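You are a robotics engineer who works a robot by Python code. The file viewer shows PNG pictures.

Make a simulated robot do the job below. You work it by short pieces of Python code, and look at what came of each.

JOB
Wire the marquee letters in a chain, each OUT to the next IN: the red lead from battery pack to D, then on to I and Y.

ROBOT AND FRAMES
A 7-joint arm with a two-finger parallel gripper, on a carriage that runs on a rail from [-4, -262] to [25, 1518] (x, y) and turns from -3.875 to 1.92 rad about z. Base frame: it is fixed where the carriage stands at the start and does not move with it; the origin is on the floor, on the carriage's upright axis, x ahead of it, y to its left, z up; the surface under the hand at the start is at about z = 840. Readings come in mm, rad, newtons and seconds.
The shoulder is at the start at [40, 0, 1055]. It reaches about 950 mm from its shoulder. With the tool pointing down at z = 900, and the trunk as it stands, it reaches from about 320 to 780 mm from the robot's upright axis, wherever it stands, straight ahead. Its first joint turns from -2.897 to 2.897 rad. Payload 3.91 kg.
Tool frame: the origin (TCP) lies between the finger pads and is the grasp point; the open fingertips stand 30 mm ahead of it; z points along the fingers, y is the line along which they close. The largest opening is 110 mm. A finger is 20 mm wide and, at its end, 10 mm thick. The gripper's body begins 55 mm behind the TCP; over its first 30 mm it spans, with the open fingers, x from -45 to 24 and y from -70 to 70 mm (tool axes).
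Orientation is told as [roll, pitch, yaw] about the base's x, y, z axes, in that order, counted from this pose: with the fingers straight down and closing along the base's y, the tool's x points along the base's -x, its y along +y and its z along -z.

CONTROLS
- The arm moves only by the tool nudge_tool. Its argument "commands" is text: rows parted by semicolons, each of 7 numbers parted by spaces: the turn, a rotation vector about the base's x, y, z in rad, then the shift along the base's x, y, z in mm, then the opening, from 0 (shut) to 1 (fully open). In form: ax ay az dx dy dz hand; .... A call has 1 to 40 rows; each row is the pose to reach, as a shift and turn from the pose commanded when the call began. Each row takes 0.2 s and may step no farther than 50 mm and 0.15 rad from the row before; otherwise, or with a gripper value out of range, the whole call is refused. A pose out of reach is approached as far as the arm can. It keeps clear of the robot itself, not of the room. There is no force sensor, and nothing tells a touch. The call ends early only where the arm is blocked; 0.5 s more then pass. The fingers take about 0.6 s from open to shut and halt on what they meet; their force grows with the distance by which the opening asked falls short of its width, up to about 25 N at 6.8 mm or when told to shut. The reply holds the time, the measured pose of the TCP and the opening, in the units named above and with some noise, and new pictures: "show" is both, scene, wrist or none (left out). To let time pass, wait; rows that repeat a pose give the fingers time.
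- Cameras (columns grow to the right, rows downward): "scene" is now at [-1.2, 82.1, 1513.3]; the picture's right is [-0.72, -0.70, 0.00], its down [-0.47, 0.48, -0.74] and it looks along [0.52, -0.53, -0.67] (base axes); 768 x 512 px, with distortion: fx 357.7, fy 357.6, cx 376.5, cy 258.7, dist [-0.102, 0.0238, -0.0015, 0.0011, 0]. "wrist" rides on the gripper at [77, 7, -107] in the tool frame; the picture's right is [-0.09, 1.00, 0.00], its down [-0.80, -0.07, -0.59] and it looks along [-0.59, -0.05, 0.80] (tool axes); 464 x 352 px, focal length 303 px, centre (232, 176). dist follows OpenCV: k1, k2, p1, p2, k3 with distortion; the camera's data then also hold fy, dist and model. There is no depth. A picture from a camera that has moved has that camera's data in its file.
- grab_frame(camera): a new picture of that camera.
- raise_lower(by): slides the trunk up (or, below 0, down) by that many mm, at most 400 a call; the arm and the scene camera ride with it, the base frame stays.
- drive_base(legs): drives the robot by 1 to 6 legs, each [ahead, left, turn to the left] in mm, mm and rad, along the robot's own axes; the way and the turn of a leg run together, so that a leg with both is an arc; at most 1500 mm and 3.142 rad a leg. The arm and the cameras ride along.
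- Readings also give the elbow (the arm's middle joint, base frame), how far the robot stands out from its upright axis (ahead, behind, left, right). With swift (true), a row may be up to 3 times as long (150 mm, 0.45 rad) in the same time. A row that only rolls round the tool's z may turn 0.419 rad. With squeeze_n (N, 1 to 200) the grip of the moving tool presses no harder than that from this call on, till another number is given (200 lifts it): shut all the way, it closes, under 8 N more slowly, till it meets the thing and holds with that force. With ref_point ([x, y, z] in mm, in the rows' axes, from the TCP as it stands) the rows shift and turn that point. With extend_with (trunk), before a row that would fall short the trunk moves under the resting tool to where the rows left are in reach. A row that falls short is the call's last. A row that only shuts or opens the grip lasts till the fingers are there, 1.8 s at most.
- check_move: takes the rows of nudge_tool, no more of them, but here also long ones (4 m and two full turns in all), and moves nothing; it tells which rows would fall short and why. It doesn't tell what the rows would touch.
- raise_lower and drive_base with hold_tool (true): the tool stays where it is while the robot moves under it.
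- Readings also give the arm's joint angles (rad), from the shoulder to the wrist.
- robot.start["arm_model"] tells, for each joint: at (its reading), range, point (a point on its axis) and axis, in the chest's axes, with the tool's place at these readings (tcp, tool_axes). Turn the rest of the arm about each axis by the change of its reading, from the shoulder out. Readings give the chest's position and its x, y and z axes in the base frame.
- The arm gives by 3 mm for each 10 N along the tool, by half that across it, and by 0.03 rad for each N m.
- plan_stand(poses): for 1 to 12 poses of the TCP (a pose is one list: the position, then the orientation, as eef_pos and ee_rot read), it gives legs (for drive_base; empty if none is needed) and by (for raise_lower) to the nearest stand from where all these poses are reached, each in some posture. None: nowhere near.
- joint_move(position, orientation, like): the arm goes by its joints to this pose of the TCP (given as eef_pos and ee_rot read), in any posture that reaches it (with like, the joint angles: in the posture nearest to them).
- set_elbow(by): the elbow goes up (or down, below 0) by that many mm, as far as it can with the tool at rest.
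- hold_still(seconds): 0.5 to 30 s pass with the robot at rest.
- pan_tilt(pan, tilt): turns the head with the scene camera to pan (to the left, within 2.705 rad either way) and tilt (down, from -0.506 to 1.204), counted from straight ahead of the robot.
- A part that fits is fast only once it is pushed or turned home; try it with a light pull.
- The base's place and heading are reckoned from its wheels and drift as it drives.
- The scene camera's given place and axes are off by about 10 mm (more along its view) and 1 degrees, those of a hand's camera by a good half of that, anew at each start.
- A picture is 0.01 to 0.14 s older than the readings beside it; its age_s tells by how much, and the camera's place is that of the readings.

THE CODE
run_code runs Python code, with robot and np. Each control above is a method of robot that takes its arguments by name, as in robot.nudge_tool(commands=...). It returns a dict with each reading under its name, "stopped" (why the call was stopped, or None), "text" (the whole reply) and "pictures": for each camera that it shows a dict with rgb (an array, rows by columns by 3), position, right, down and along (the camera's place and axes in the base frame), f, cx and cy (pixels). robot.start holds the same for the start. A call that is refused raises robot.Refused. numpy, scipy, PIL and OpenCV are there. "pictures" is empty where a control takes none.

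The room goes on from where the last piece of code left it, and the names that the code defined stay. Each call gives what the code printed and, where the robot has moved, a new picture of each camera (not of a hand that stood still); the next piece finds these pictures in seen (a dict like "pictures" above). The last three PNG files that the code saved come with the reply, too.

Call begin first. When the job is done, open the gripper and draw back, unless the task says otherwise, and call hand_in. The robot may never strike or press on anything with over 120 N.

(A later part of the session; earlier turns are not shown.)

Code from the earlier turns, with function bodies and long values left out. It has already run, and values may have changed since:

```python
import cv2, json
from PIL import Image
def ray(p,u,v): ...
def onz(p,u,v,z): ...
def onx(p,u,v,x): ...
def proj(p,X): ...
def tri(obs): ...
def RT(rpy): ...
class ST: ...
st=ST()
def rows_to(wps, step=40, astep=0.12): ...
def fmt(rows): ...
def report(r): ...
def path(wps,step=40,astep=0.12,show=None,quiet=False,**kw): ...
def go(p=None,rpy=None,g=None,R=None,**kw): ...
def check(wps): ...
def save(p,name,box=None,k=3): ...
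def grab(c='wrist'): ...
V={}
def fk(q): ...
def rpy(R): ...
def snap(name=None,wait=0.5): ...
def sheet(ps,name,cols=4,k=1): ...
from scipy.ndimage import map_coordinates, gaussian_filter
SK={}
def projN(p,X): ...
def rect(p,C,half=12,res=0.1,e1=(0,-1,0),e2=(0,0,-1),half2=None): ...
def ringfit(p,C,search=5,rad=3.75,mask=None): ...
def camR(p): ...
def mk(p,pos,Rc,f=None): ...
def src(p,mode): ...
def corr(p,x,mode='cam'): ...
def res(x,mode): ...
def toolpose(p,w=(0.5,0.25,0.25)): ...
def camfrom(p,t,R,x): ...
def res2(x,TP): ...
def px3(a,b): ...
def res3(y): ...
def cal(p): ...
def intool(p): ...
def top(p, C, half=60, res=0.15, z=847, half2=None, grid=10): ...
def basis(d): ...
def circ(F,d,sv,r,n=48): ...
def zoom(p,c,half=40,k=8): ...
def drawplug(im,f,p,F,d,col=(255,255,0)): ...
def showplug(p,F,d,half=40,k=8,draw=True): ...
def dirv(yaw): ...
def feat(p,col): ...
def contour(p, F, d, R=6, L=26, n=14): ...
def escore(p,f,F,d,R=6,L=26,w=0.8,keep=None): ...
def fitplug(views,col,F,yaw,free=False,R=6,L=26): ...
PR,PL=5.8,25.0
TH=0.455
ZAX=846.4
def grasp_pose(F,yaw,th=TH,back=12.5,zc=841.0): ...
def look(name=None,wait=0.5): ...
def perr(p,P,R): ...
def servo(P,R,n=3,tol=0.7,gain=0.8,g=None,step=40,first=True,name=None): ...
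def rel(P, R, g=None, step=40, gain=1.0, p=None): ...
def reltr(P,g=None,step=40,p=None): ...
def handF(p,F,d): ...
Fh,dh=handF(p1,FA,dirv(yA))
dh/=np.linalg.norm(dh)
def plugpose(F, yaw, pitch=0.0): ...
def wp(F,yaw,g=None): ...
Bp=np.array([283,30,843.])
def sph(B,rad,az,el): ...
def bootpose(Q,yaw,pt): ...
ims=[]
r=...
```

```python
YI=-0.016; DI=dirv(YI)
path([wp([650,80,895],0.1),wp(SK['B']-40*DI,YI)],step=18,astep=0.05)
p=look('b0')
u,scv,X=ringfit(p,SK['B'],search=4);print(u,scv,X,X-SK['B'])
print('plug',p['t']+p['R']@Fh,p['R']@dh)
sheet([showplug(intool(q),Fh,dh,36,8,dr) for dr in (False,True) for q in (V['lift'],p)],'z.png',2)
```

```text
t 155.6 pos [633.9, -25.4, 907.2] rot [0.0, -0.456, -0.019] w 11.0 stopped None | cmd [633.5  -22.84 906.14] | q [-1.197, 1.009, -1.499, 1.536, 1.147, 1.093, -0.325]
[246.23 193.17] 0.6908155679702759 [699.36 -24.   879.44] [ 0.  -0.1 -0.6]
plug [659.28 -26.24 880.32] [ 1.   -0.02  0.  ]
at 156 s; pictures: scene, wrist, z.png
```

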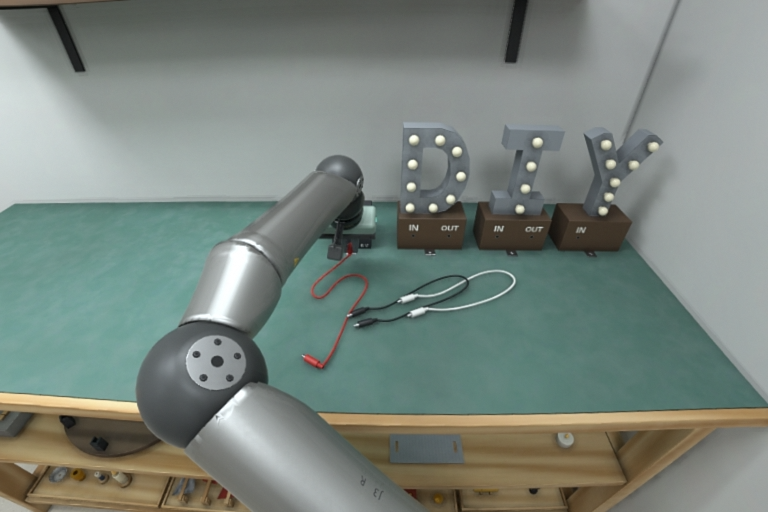

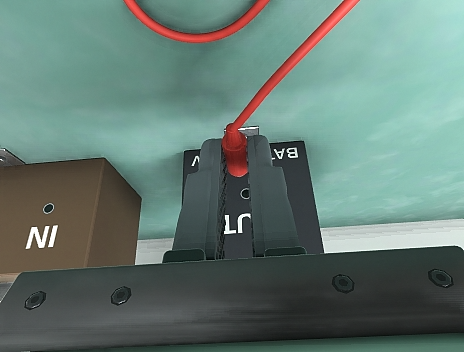

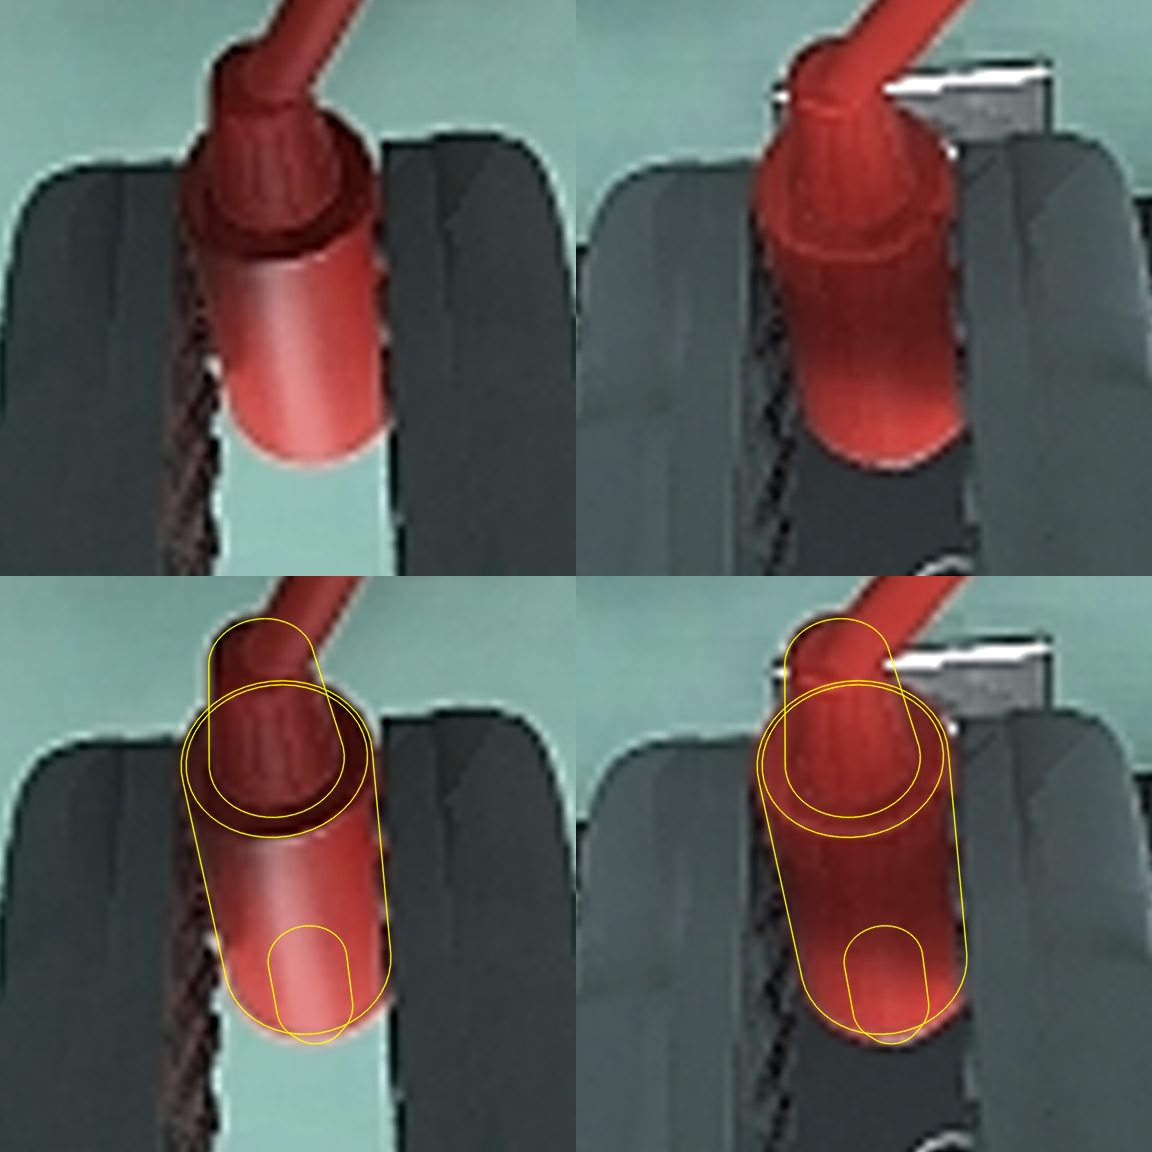

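```python
E1=-np.array([-np.sin(YI),np.cos(YI),0]);E2=np.array([0,0,-1.])
def gmask(kind):
    m=np.ones((352,464),np.uint8)
    cv2.fillPoly(m,[np.array([(0,268),(464,243),(464,352),(0,352)])],0)
    if kind=='open':
        cv2.fillPoly(m,[np.array([(103,146),(128,143),(140,177),(100,272),(0,272),(20,255),(72,180),(90,174)])],0)
        cv2.fillPoly(m,[np.array([(345,124),(371,123),(391,152),(407,154),(445,232),(464,232),(464,250),(387,250),(340,160)])],0)
    else:
        cv2.fillPoly(m,[np.array([(198,136),(222,134),(222,120),(244,120),(248,132),(272,132),(276,164),(286,166),(302,244),(310,246),(310,262),(250,262),(246,181),(230,181),(228,264),(160,266),(160,247),(170,245),(184,170),(196,168)])],0)
    return m
FACE={'B':(-44,44),'Di':(-35,115),'Do':(-115,35),'Ii':(-35,115),'Io':(-115,35),'Yi':(-35,115)}
REFV={'B':'k3','Di':'k1','Do':'k7','Ii':'k8','Io':'k9','Yi':'k11'}
def frect(p,C,img,res=0.25,h1=80,h2=46,inter=cv2.INTER_CUBIC):
    A,B=np.meshgrid(np.arange(-h1,h1+1e-6,res),np.arange(-h2,h2+1e-6,res))
    uv=projN(p,np.array(C)+A[...,None]*E1+B[...,None]*E2)
    return cv2.remap(img,uv[...,0].astype(np.float32),uv[...,1].astype(np.float32),inter),A,B
def band(p,C):
    g=frect(p,C,p['rgb'])[0].astype(np.float32);g=np.log(g[...,1]+25)
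    return gaussian_filter(g,2)-gaussian_filter(g,6),g
REF={}
for k in SK:
    p=cal(V[REFV[k]]);X=ringfit(p,SK[k],3)[2]
    b,g=band(p,X);m,A,B=frect(p,X,gmask('open'),inter=cv2.INTER_NEAREST)
    m=cv2.erode(m,np.ones((15,15)))*(A>FACE[k][0]-2)*(A<FACE[k][1]+2)*(np.abs(B)<42.5)
    REF[k]=(b,m.astype(bool))
def track(p,k,extra=None,dbg=False):
    b,g=band(p,SK[k]);m=gmask('shut')
    a=p['rgb'].astype(int)
    m=m*(cv2.dilate(((a[...,0]-a[...,1])>55).astype(np.uint8),np.ones((5,5)))==0)
    if extra is not None: m=m*extra
    m=cv2.erode(frect(p,SK[k],m.astype(np.uint8),inter=cv2.INTER_NEAREST)[0],np.ones((13,13))).astype(bool)
    rb,rm=REF[k];S=np.zeros((25,25))
    for j in range(-12,13):
        for i in range(-12,13):
            mm=rm&np.roll(m,(-j,-i),(0,1));x=rb[mm];y=np.roll(b,(-j,-i),(0,1))[mm]
            S[j+12,i+12]=(x@y)/np.sqrt((x@x)*(y@y)+1e-9)
    j,i=np.unravel_index(np.argmax(S),S.shape)
    def sub(a,b,c): return 0.5*(a-c)/(a-2*b+c)
    di=sub(*S[j,i-1:i+2]) if 0<i<24 else 0; dj=sub(*S[j-1:j+2,i]) if 0<j<24 else 0
    off=((i-12+di)*E1+(j-12+dj)*E2)*0.25
    if dbg: sheet([np.uint8(np.clip(128+rb*rm*400,0,255)),np.uint8(np.clip(128+b*m*400,0,255))],'trk.png',2)
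    return off,S.max()
LAT=-E1
def state(k,name=None,dbg=False,p=None):
    p=p or look(name);off,sc=track(p,k,dbg=dbg)
    F=p['t']+p['R']@Fh;d=p['R']@dh;T=F+8*d
    e=T-(SK[k]+off)
    gap=(SK[k]-F)@DI
    print('gap %.2f  tip lat %.2f up %.2f | trk'%(gap,e@LAT,e[2]),off[1:],'%.2f'%sc,'| yaw %.0f pitch %.0f'%((np.arctan2(d[1],d[0])-YI)*1000,d[2]*1000),'| cmdgap %.2f w %.1f'%((SK[k]-st.p-st.R@Fh)@DI,p['w']))
    return p,gap,e@LAT,e[2]
def adv(dg,dl=0,dz=0,step=4,g=None): go(st.p+dg*DI+dl*LAT+[0,0,dz],quiet=True,step=step,g=g)
Fh=Fh+st.R.T@np.array([0,0,0.3])
p,gap,l,z=state('B',p=cal(V['b0']),dbg=True)
adv(gap-28,-l,-z)
p,gap,l,z=state('B');print(ringfit(p,SK['B'],3)[2]-SK['B'])
adv(gap-14,-l,-z)
p,gap,l,z=state('B')
```

```text
gap 40.04  tip lat -2.69 up 1.13 | trk [-0.32 -0.55] 0.97 | yaw -4 pitch 1 | cmdgap 40.00 w 11.0
gap 29.15  tip lat -0.19 up -0.12 | trk [ 0.13 -0.04] 0.95 | yaw -3 pitch 0 | cmdgap 27.96 w 11.0
[0.  0.1 0. ]
gap 13.75  tip lat 1.46 up -0.40 | trk [-0.05  0.18] 0.96 | yaw -3 pitch 1 | cmdgap 12.81 w 11.0
at 159 s; pictures: scene, wrist, trk.png
```

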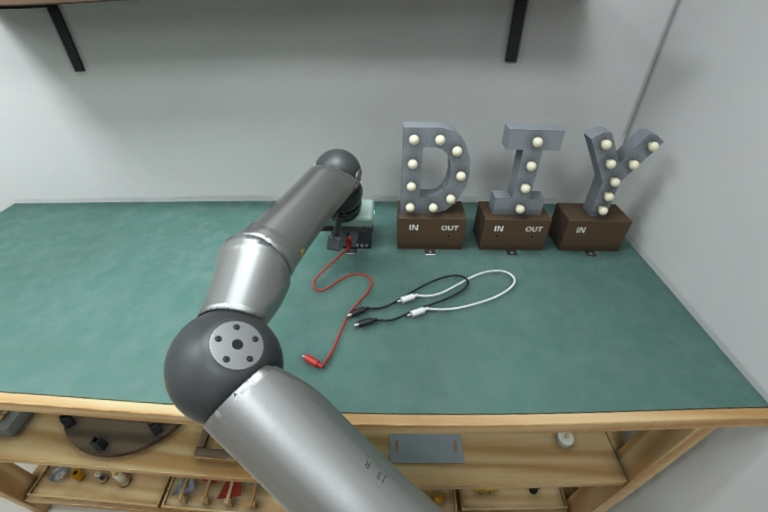

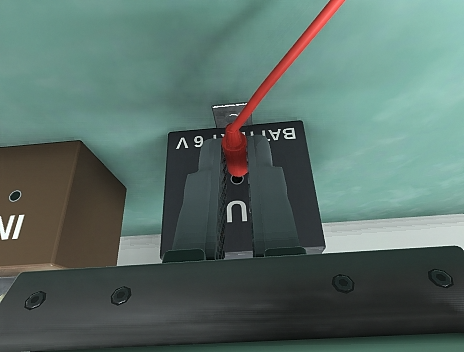

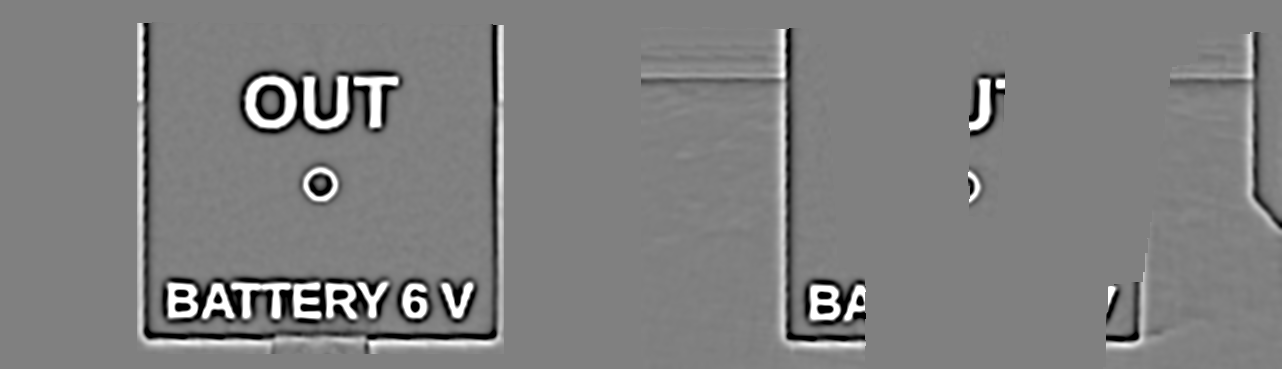

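```python
adv(1.5,-l,-z);p,gap,l,z=state('B')
for i in range(5):
    if abs(l)<0.5 and abs(z)<0.5: break
    adv(max(0,min(1.0,gap-11)),-l*0.8,-z*0.8);p,gap,l,z=state('B')
Image.fromarray(zoom(p['rgb'] and p if False else p,(236,175),45,9)[0]).save('z.png')
```

```text
gap 12.02  tip lat -0.43 up -0.21 | trk [0.09 0.4 ] 0.96 | yaw -4 pitch 1 | cmdgap 11.31 w 11.0
at 160 s; pictures: scene, wrist, z.png
```

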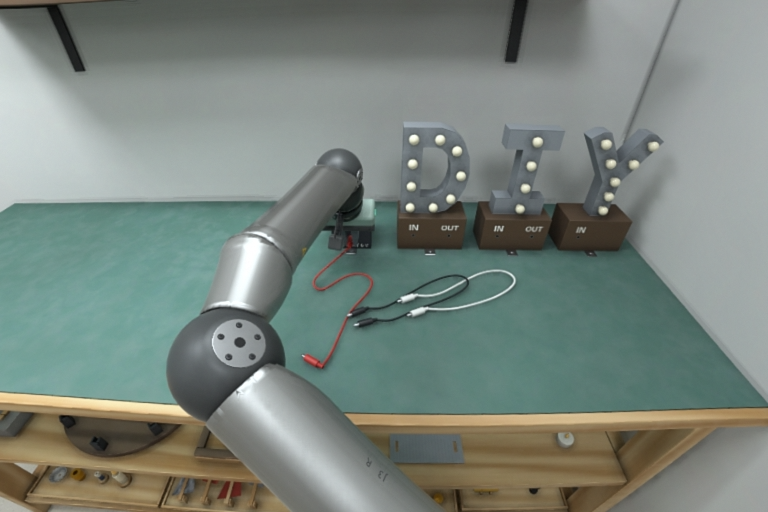

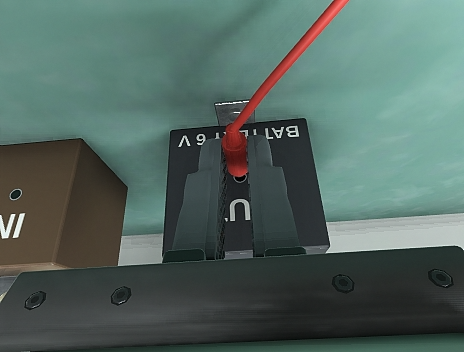

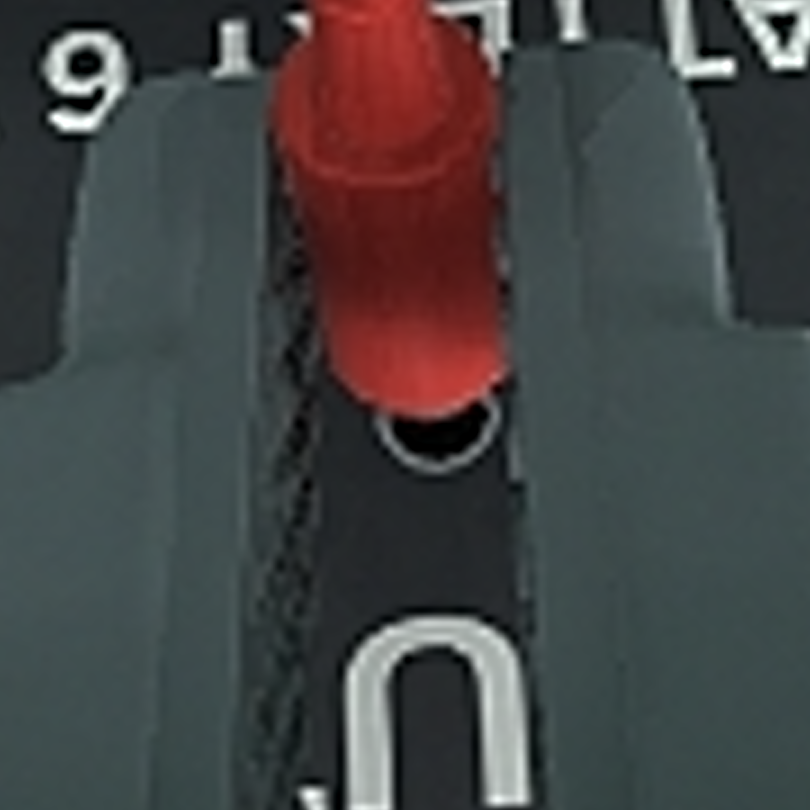

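```python
ps=[p]
for i in range(4):
    adv(3,-l*0.5,-z*0.5,step=1.5);p,gap,l,z=state('B');ps.append(p)
    cg=(SK['B']-st.p-st.R@Fh)@DI
    if gap-cg>3: break
sheet([zoom(q,(236,165),45,6)[0] for q in ps],'z.png',3)
```

```text
gap 9.09  tip lat 0.01 up 0.77 | trk [0.37 0.25] 0.96 | yaw -4 pitch -0 | cmdgap 8.31 w 11.2
gap 6.76  tip lat -0.09 up 0.53 | trk [ 0.64 -0.17] 0.96 | yaw -4 pitch -3 | cmdgap 5.31 w 11.2
gap 5.05  tip lat -0.09 up 0.36 | trk [ 0.09 -0.03] 0.96 | yaw -5 pitch -6 | cmdgap 2.31 w 11.2
gap 3.93  tip lat -0.06 up 0.38 | trk [-0.13  0.19] 0.95 | yaw -6 pitch -8 | cmdgap -0.69 w 11.2
at 166 s; pictures: scene, wrist, z.png
```

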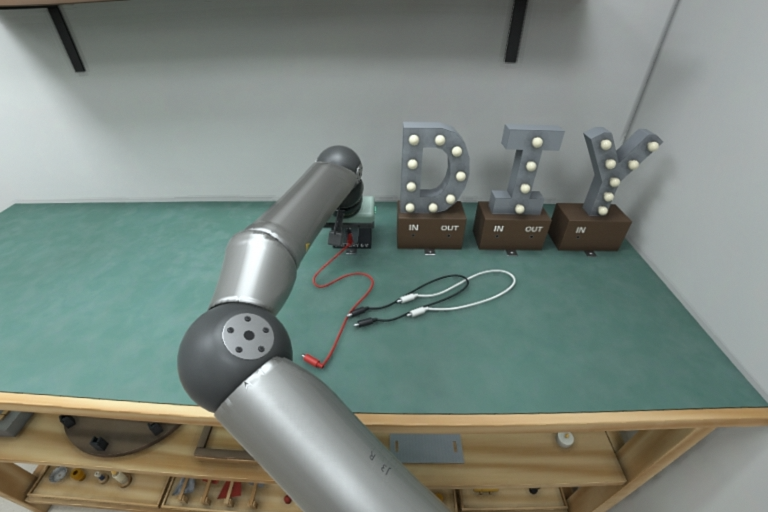

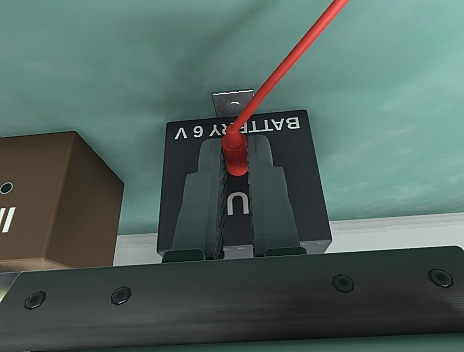

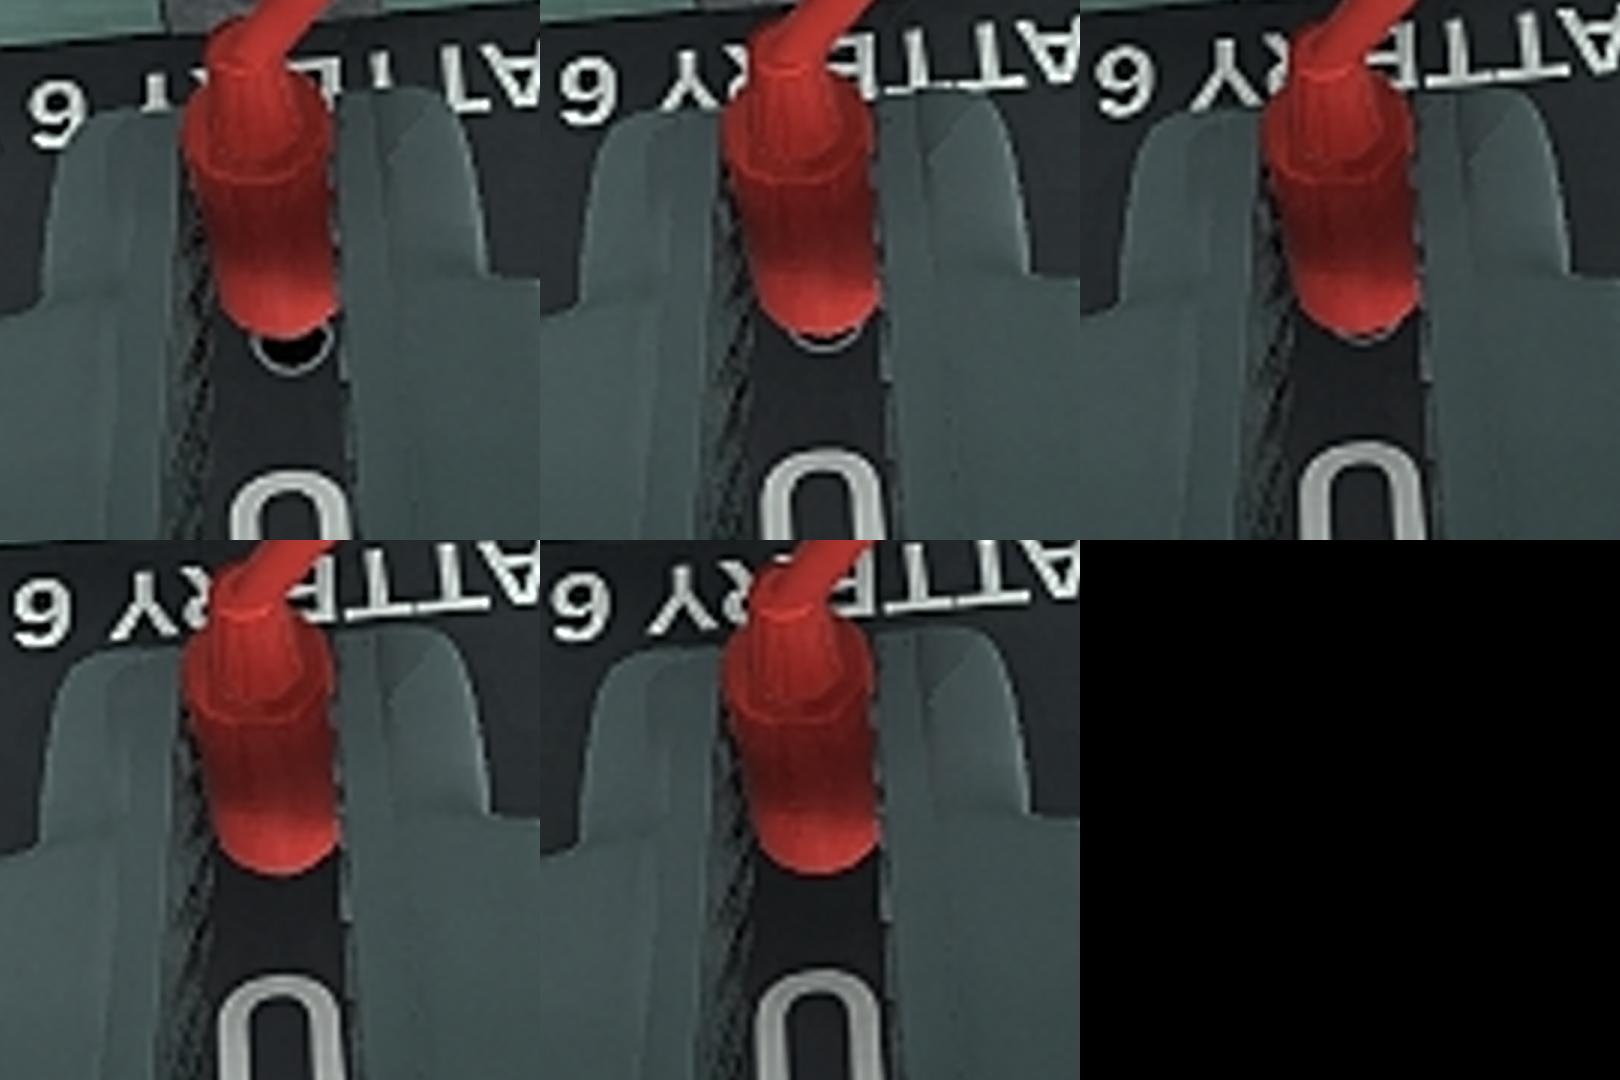

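```python
ps=[p]
for i in range(2):
    adv(2,0,-0.2,step=1.0);p,gap,l,z=state('B');ps.append(p)
sheet([zoom(q,(236,165),45,6)[0] for q in ps],'z.png',3)
```

```text
gap 2.22  tip lat -0.05 up 0.73 | trk [-0.46  0.36] 0.95 | yaw -5 pitch -8 | cmdgap -2.69 w 11.2
gap -0.65  tip lat -0.08 up 0.26 | trk [0.87 0.16] 0.95 | yaw -6 pitch -9 | cmdgap -4.69 w 11.2
at 168 s; pictures: scene, wrist, z.png
```

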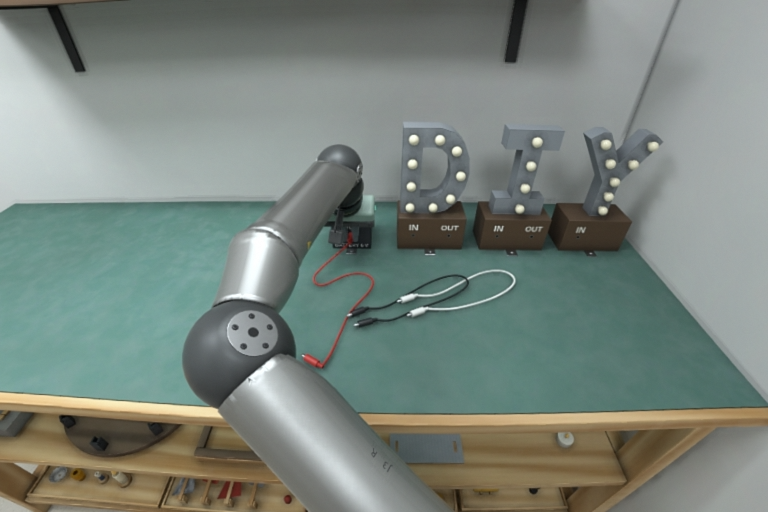

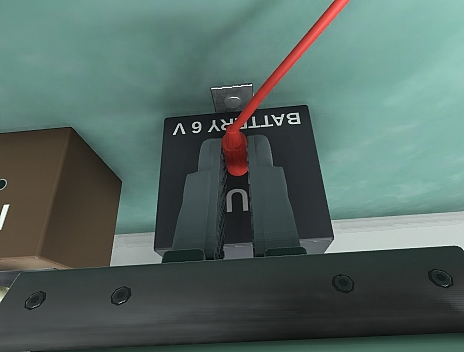

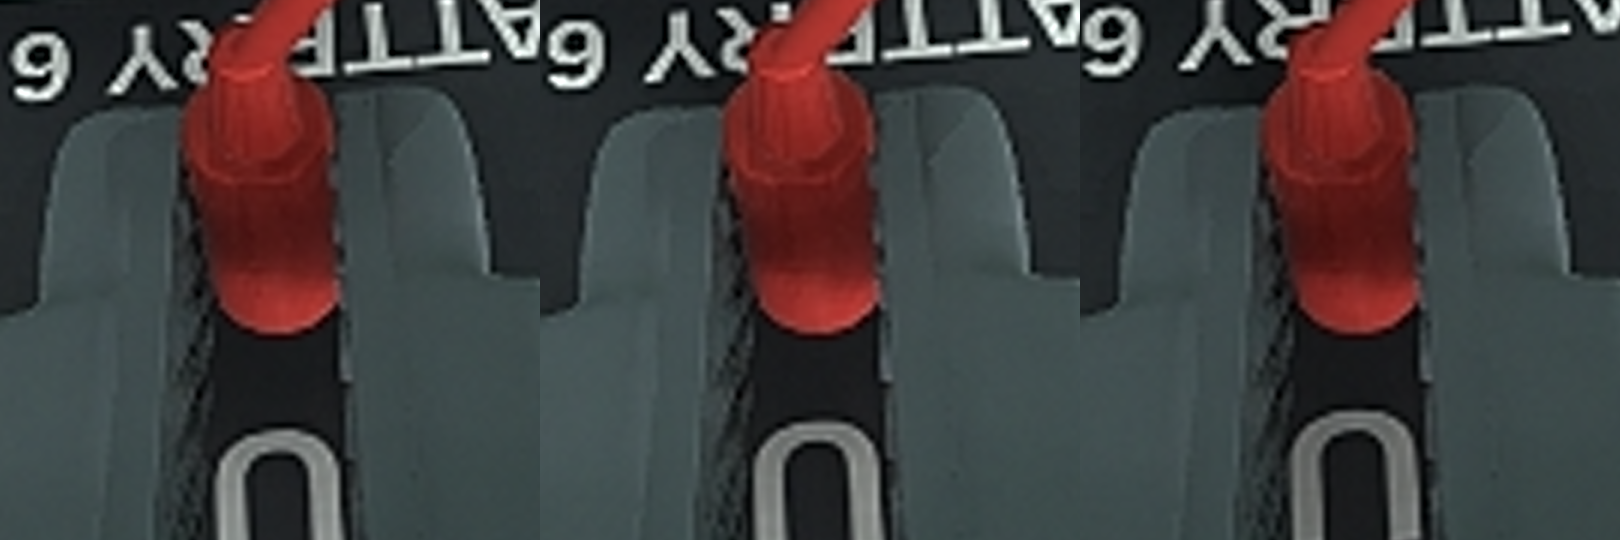

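```python
ps=[p]
for i in range(2):
    adv(1.5,0,0,step=1.0);p,gap,l,z=state('B');ps.append(p)
sheet([zoom(q,(236,165),45,6)[0] for q in ps],'z.png',3)
```

```text
gap -0.47  tip lat -0.05 up 0.41 | trk [ 0.47 -0.6 ] 0.96 | yaw -4 pitch -11 | cmdgap -6.19 w 11.2
gap -0.27  tip lat -0.03 up 0.55 | trk [ 0.75 -0.7 ] 0.96 | yaw -4 pitch -13 | cmdgap -7.69 w 11.2
at 170 s; pictures: scene, wrist, z.png
```

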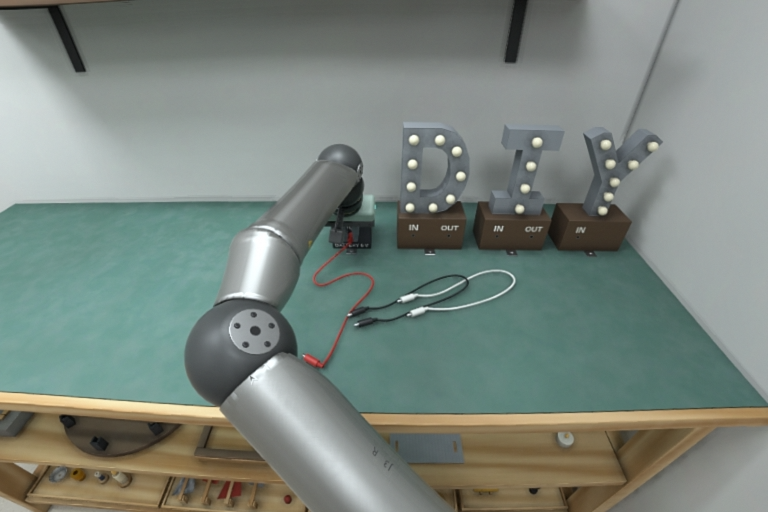

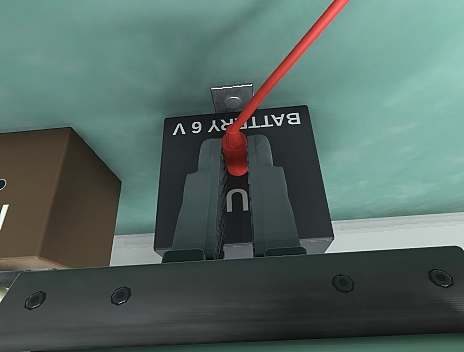

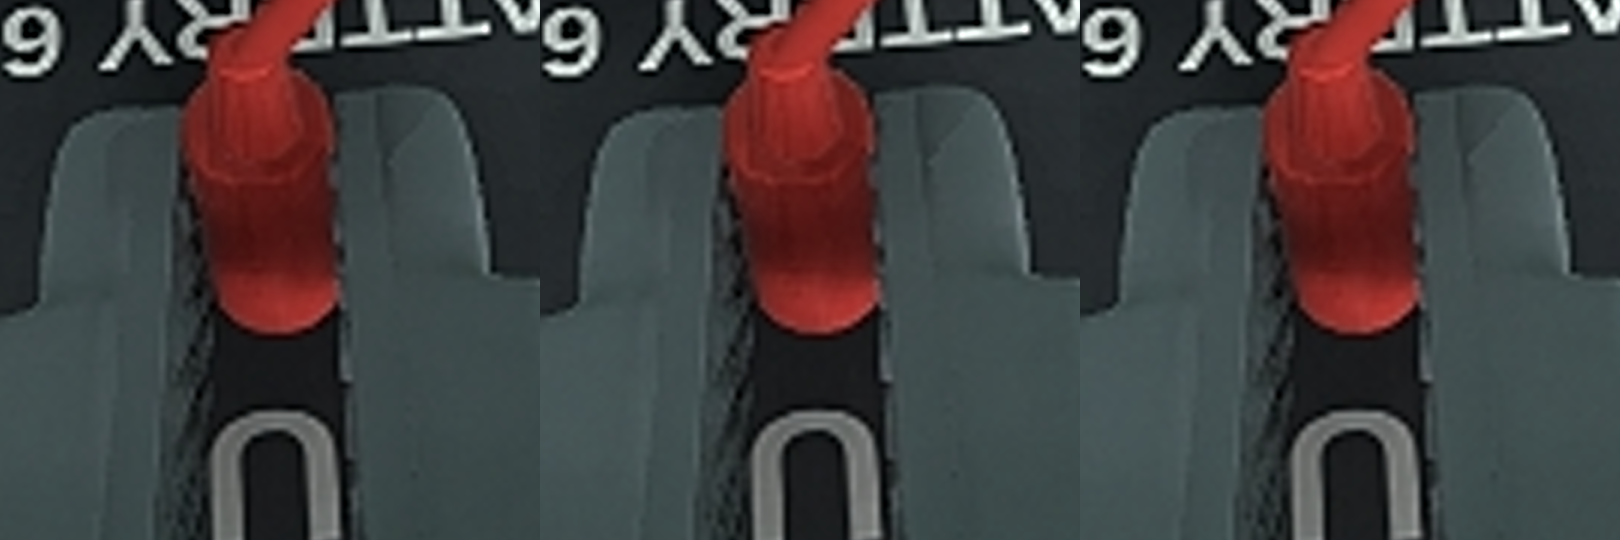

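```python
def cgap(k): return (SK[k]-st.p-st.R@Fh)@DI
def tocg(k,c,step=2): adv(cgap(k)-c,step=step)
ps=[p]
tocg('B',1.5);p,gap,l,z=state('B');ps.append(p)
tocg('B',-6.5);p,gap,l,z=state('B');ps.append(p)
tocg('B',-1.0);p,gap,l,z=state('B');ps.append(p)
go(g=0.22,quiet=True);p=look();ps.append(p)
go(st.p-12*DI+[0,0,25],step=8,quiet=True);p=look();ps.append(p)
sheet([zoom(q,(236,165),45,6)[0] for q in ps],'z.png',3)
go(st.p-40*DI+[0,0,40],step=20,g=0.6)
```

```text
gap -0.14  tip lat -0.05 up 0.67 | trk [0.17 0.06] 0.96 | yaw -3 pitch 12 | cmdgap 1.50 w 11.2
gap -0.87  tip lat -0.11 up 0.06 | trk [0.13 0.27] 0.95 | yaw -1 pitch -12 | cmdgap -6.50 w 11.2
gap -0.32  tip lat -0.08 up 0.51 | trk [ 0.32 -0.21] 0.96 | yaw -4 pitch 2 | cmdgap -1.00 w 11.2
t 178.8 pos [622.5, -23.0, 970.2] rot [0.001, -0.456, -0.02] w 65.9 stopped None | cmd [622.53 -20.95 969.4 ] | q [-1.216, 0.944, -1.578, 1.459, 1.065, 1.199, -0.267]
at 179 s; pictures: scene, wrist, z.png
```

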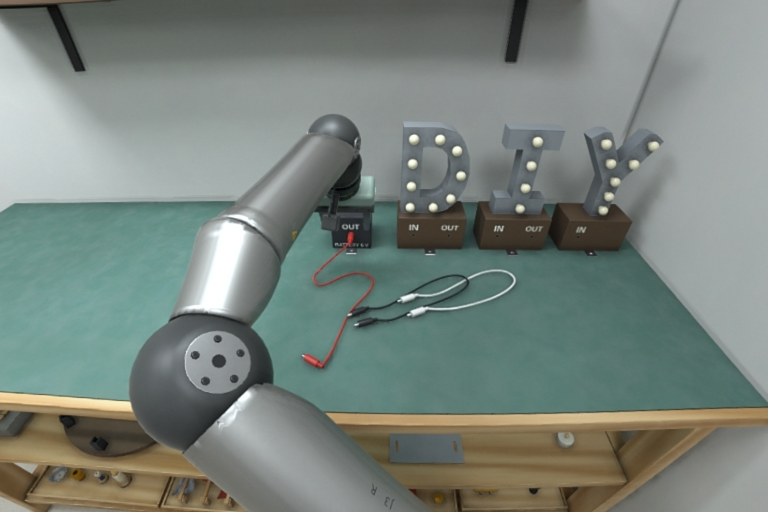

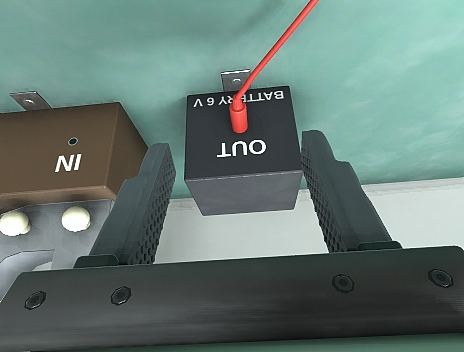

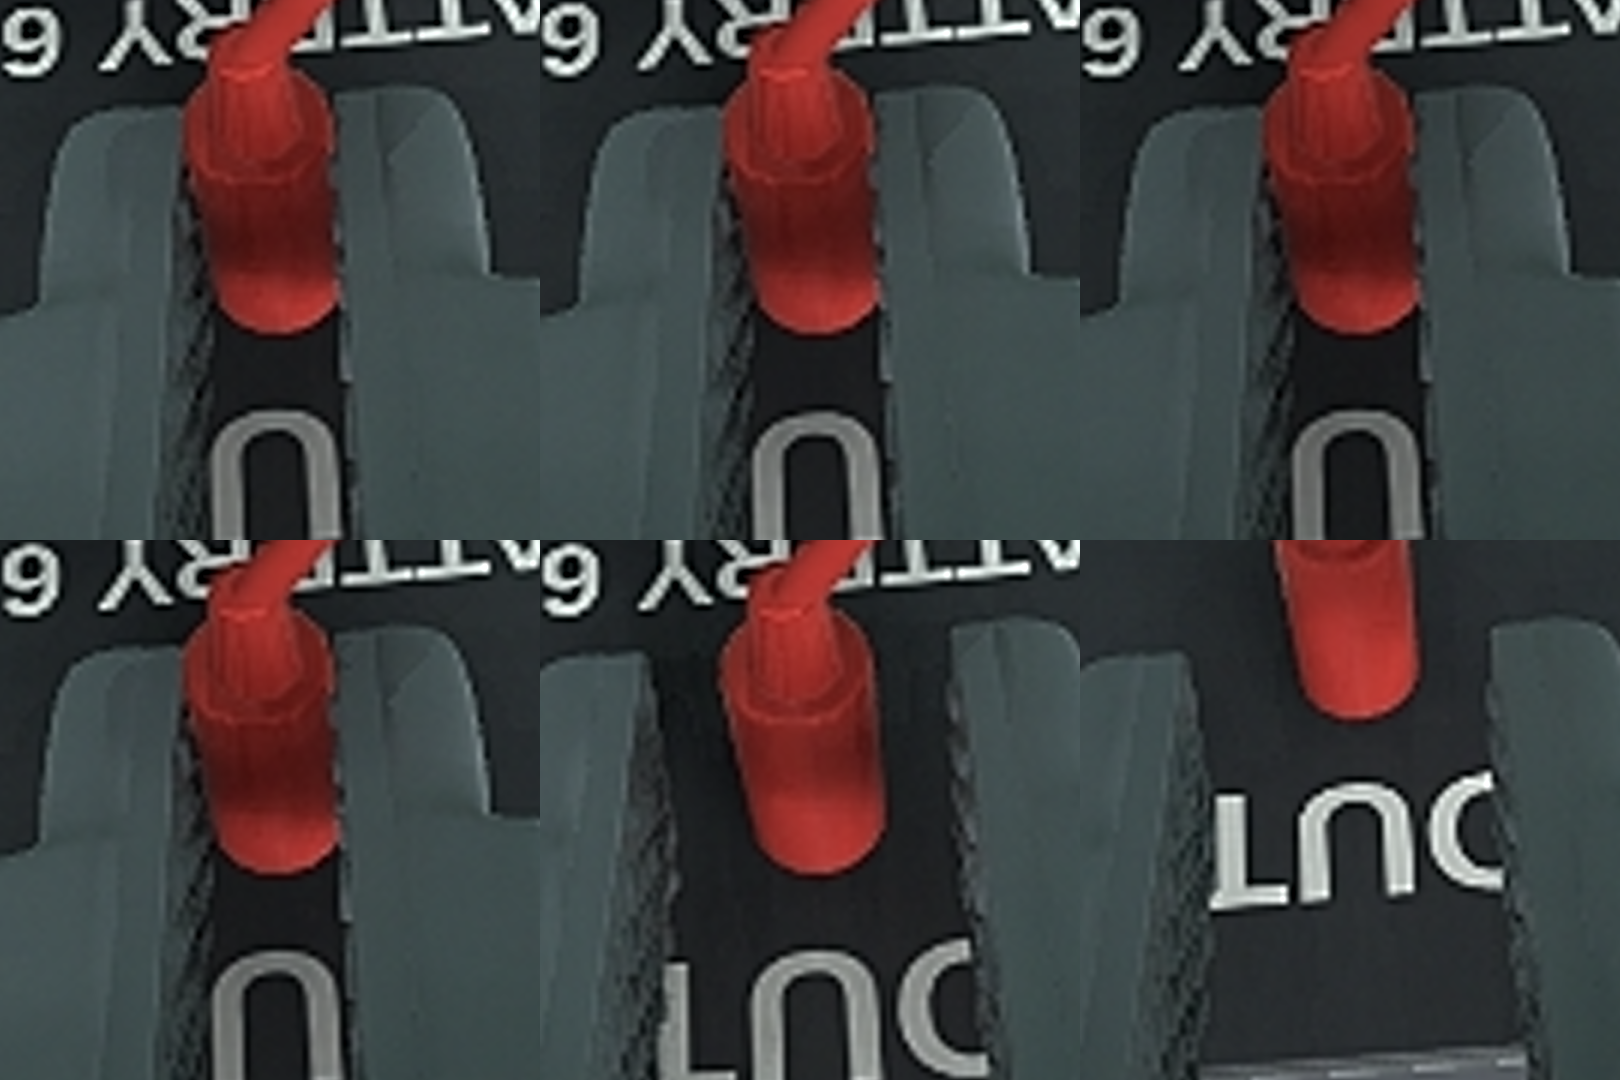

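```python
go([520,0,985],[0,-0.2,0.3],g=0.5,quiet=True);snap('q0')
go([420,30,950],[0,0,0.6]);snap('q1')
Image.fromarray(top(cal(V['q1']),(385,15),55,0.12,ZAX)).save('z.png')
print(st.last['elbow'])
```

```text
t 181.7 pos [418.9, 29.0, 950.9] rot [-0.002, -0.002, 0.596] w 54.8 stopped None | cmd [420.  30. 950.] | q [-1.635, 0.771, -1.621, 1.737, 0.773, 1.485, -0.681]
[56.0, 33.6, 1159.6]
at 182 s; pictures: scene, wrist, z.png
```

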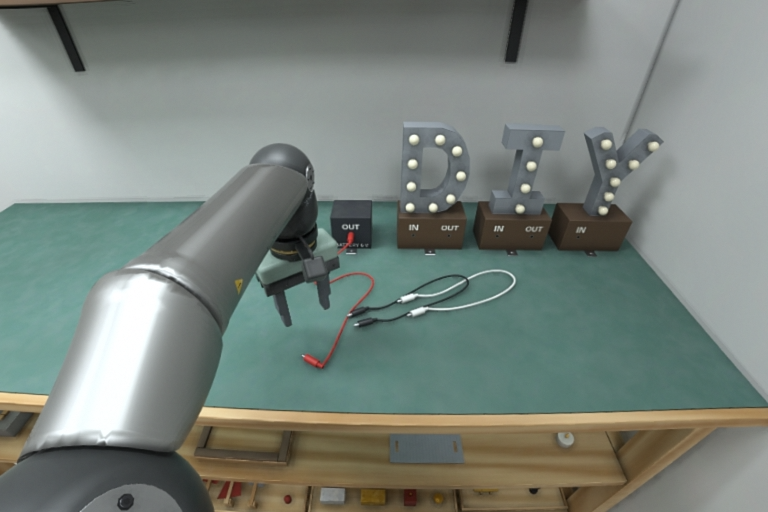

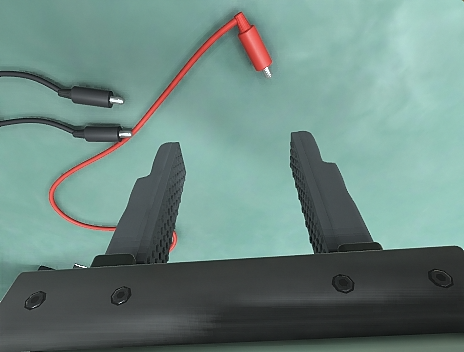

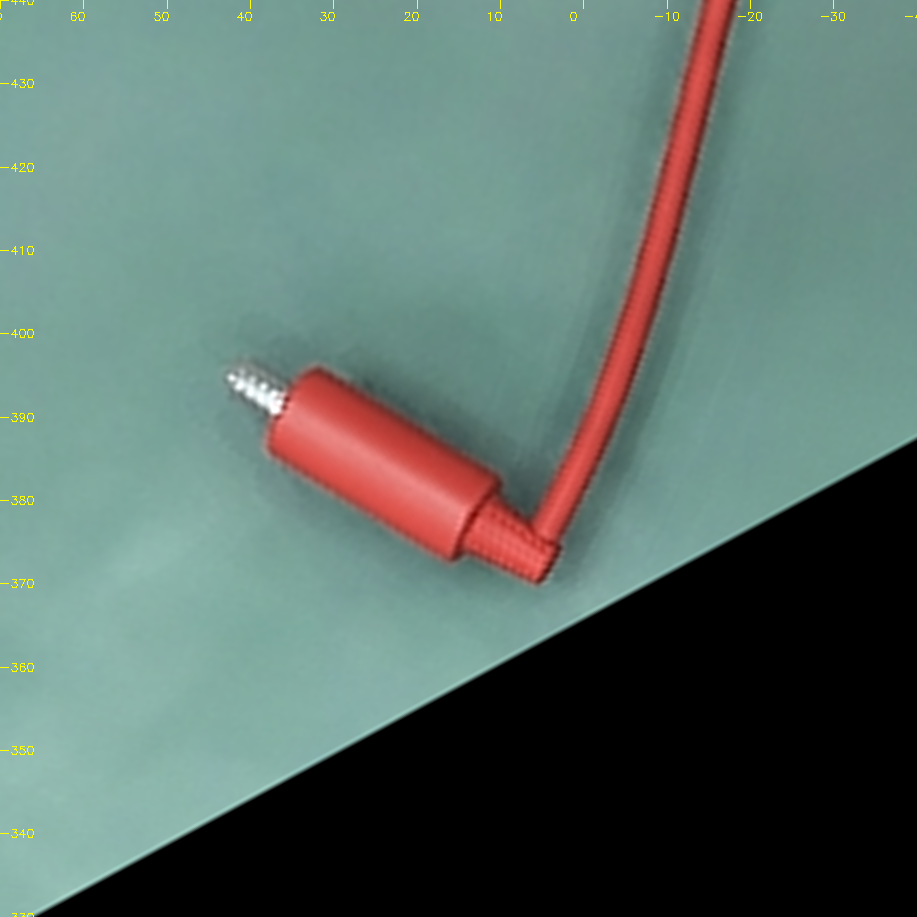

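```python
def approach(col,F,yaw,g=0.24,th=TH):
    G,GR=grasp_pose(F,yaw,th)
    go(G+[0,0,45],R=GR,g=g,quiet=True,step=25,astep=0.1)
    p=look();rel(G+[0,0,20],GR,step=12);p=look()
    F2,y2,_,_,sc=fitplug([p],col,F,yaw,R=PR,L=PL);print('hover fit',F2,y2,sc,'delta',F2-F,y2-yaw)
    return F2,y2,p
def descend(col,F,yaw,th=TH):
    G,GR=grasp_pose(F,yaw,th)
    rel(G+[0,0,4],GR,step=8);p=look();print(perr(p,G+[0,0,4],GR))
    reltr(G,step=4)
    for i in range(3):
        p=look();e,a=perr(p,G,GR);print('  err',e,a*1000)
        if abs(e[2])<0.6 and np.abs(e).max()<1.1: break
        if i<2: go(st.p+0.7*e,quiet=True)
    F2,y2,_,_,sc=fitplug([p],col,F,yaw,R=PR,L=PL);print('low fit',F2,y2,sc)
    return F2,y2,p
def close(F,yaw,p0,lift=25):
    global Fh,dh
    go(g=0.15,quiet=True);go(g=0.0,quiet=True);p1=look('closed')
    go(st.p+[0,0,lift],step=10,quiet=True);p2=look('lift');print('width',p1['w'],p2['w'],'moved',p1['t']-p0['t'])
    Fh,dh=handF(p0,F,dirv(yaw));print(Fh,dh)
    Fh[1]=0;dh[1]=0;dh/=np.linalg.norm(dh)
    sheet([showplug(intool(p),Fh,dh,36,7,dr) for dr in (False,True) for p in (p0,p1,p2)],'z.png',3)
F,yw,_,_,sc=fitplug([cal(V['q1'])],'red',[390.8,34.6,ZAX],1.033,R=PR,L=PL);print(F,yw,sc)
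F,yw,p=approach('red',F,yw)
F,yw,p=descend('red',F,yw)
Image.fromarray(showplug(p,F,dirv(yw),60,7)).save('z.png')
```

```text
[390.68  34.73 846.4 ] 1.0260046494879722 64.77307891845703
hover fit [391.3   35.58 846.4 ] 1.0194381914018906 65.49356842041016 delta [0.62 0.85 0.  ] -0.0065664580860815835
(array([-0.75, -1.12,  0.16]), array([-0.  ,  0.01,  0.  ]))
  err [-0.29  1.06 -0.32] [-1.19  6.02  4.92]
low fit [390.79  34.85 846.4 ] 1.018874753433356 61.3515510559082
at 189 s; pictures: scene, wrist, z.png
```

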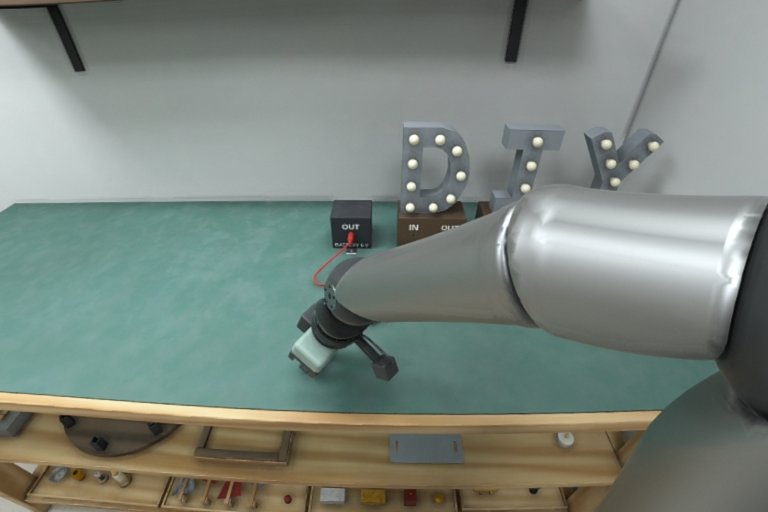

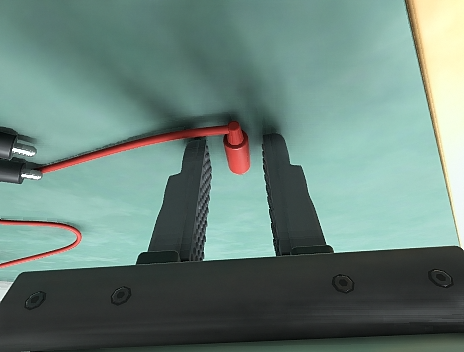

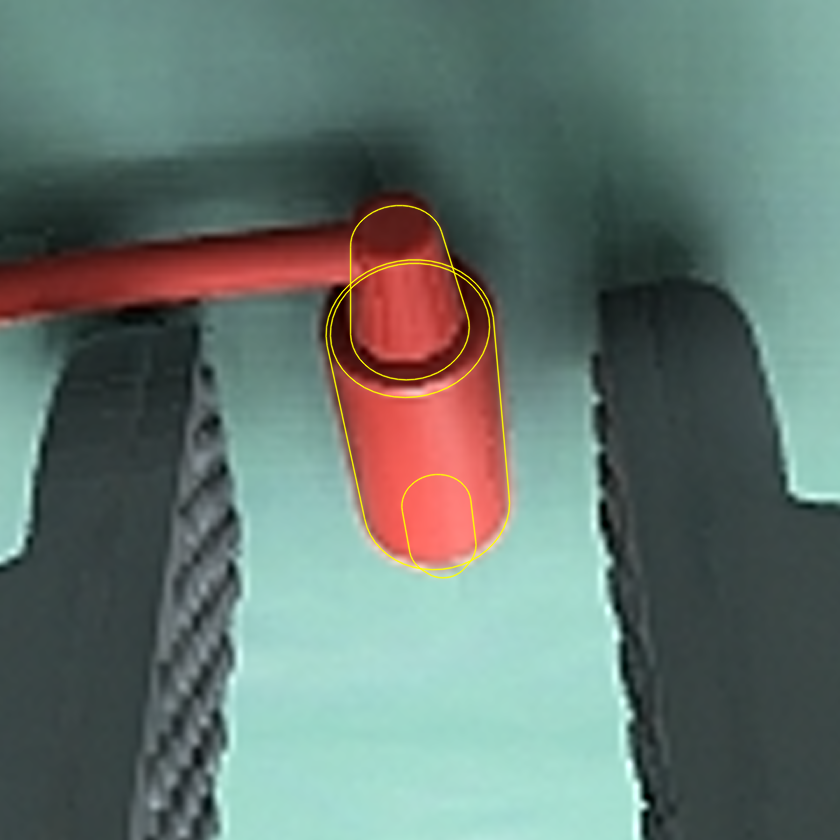

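```python
close(F,yw,p)
```

```text
width 11.1 11.1 moved [ 0.   -0.    0.04]
[-11.26   1.1   34.85] [-0.9   0.    0.44]
at 193 s; pictures: scene, wrist, z.png
```

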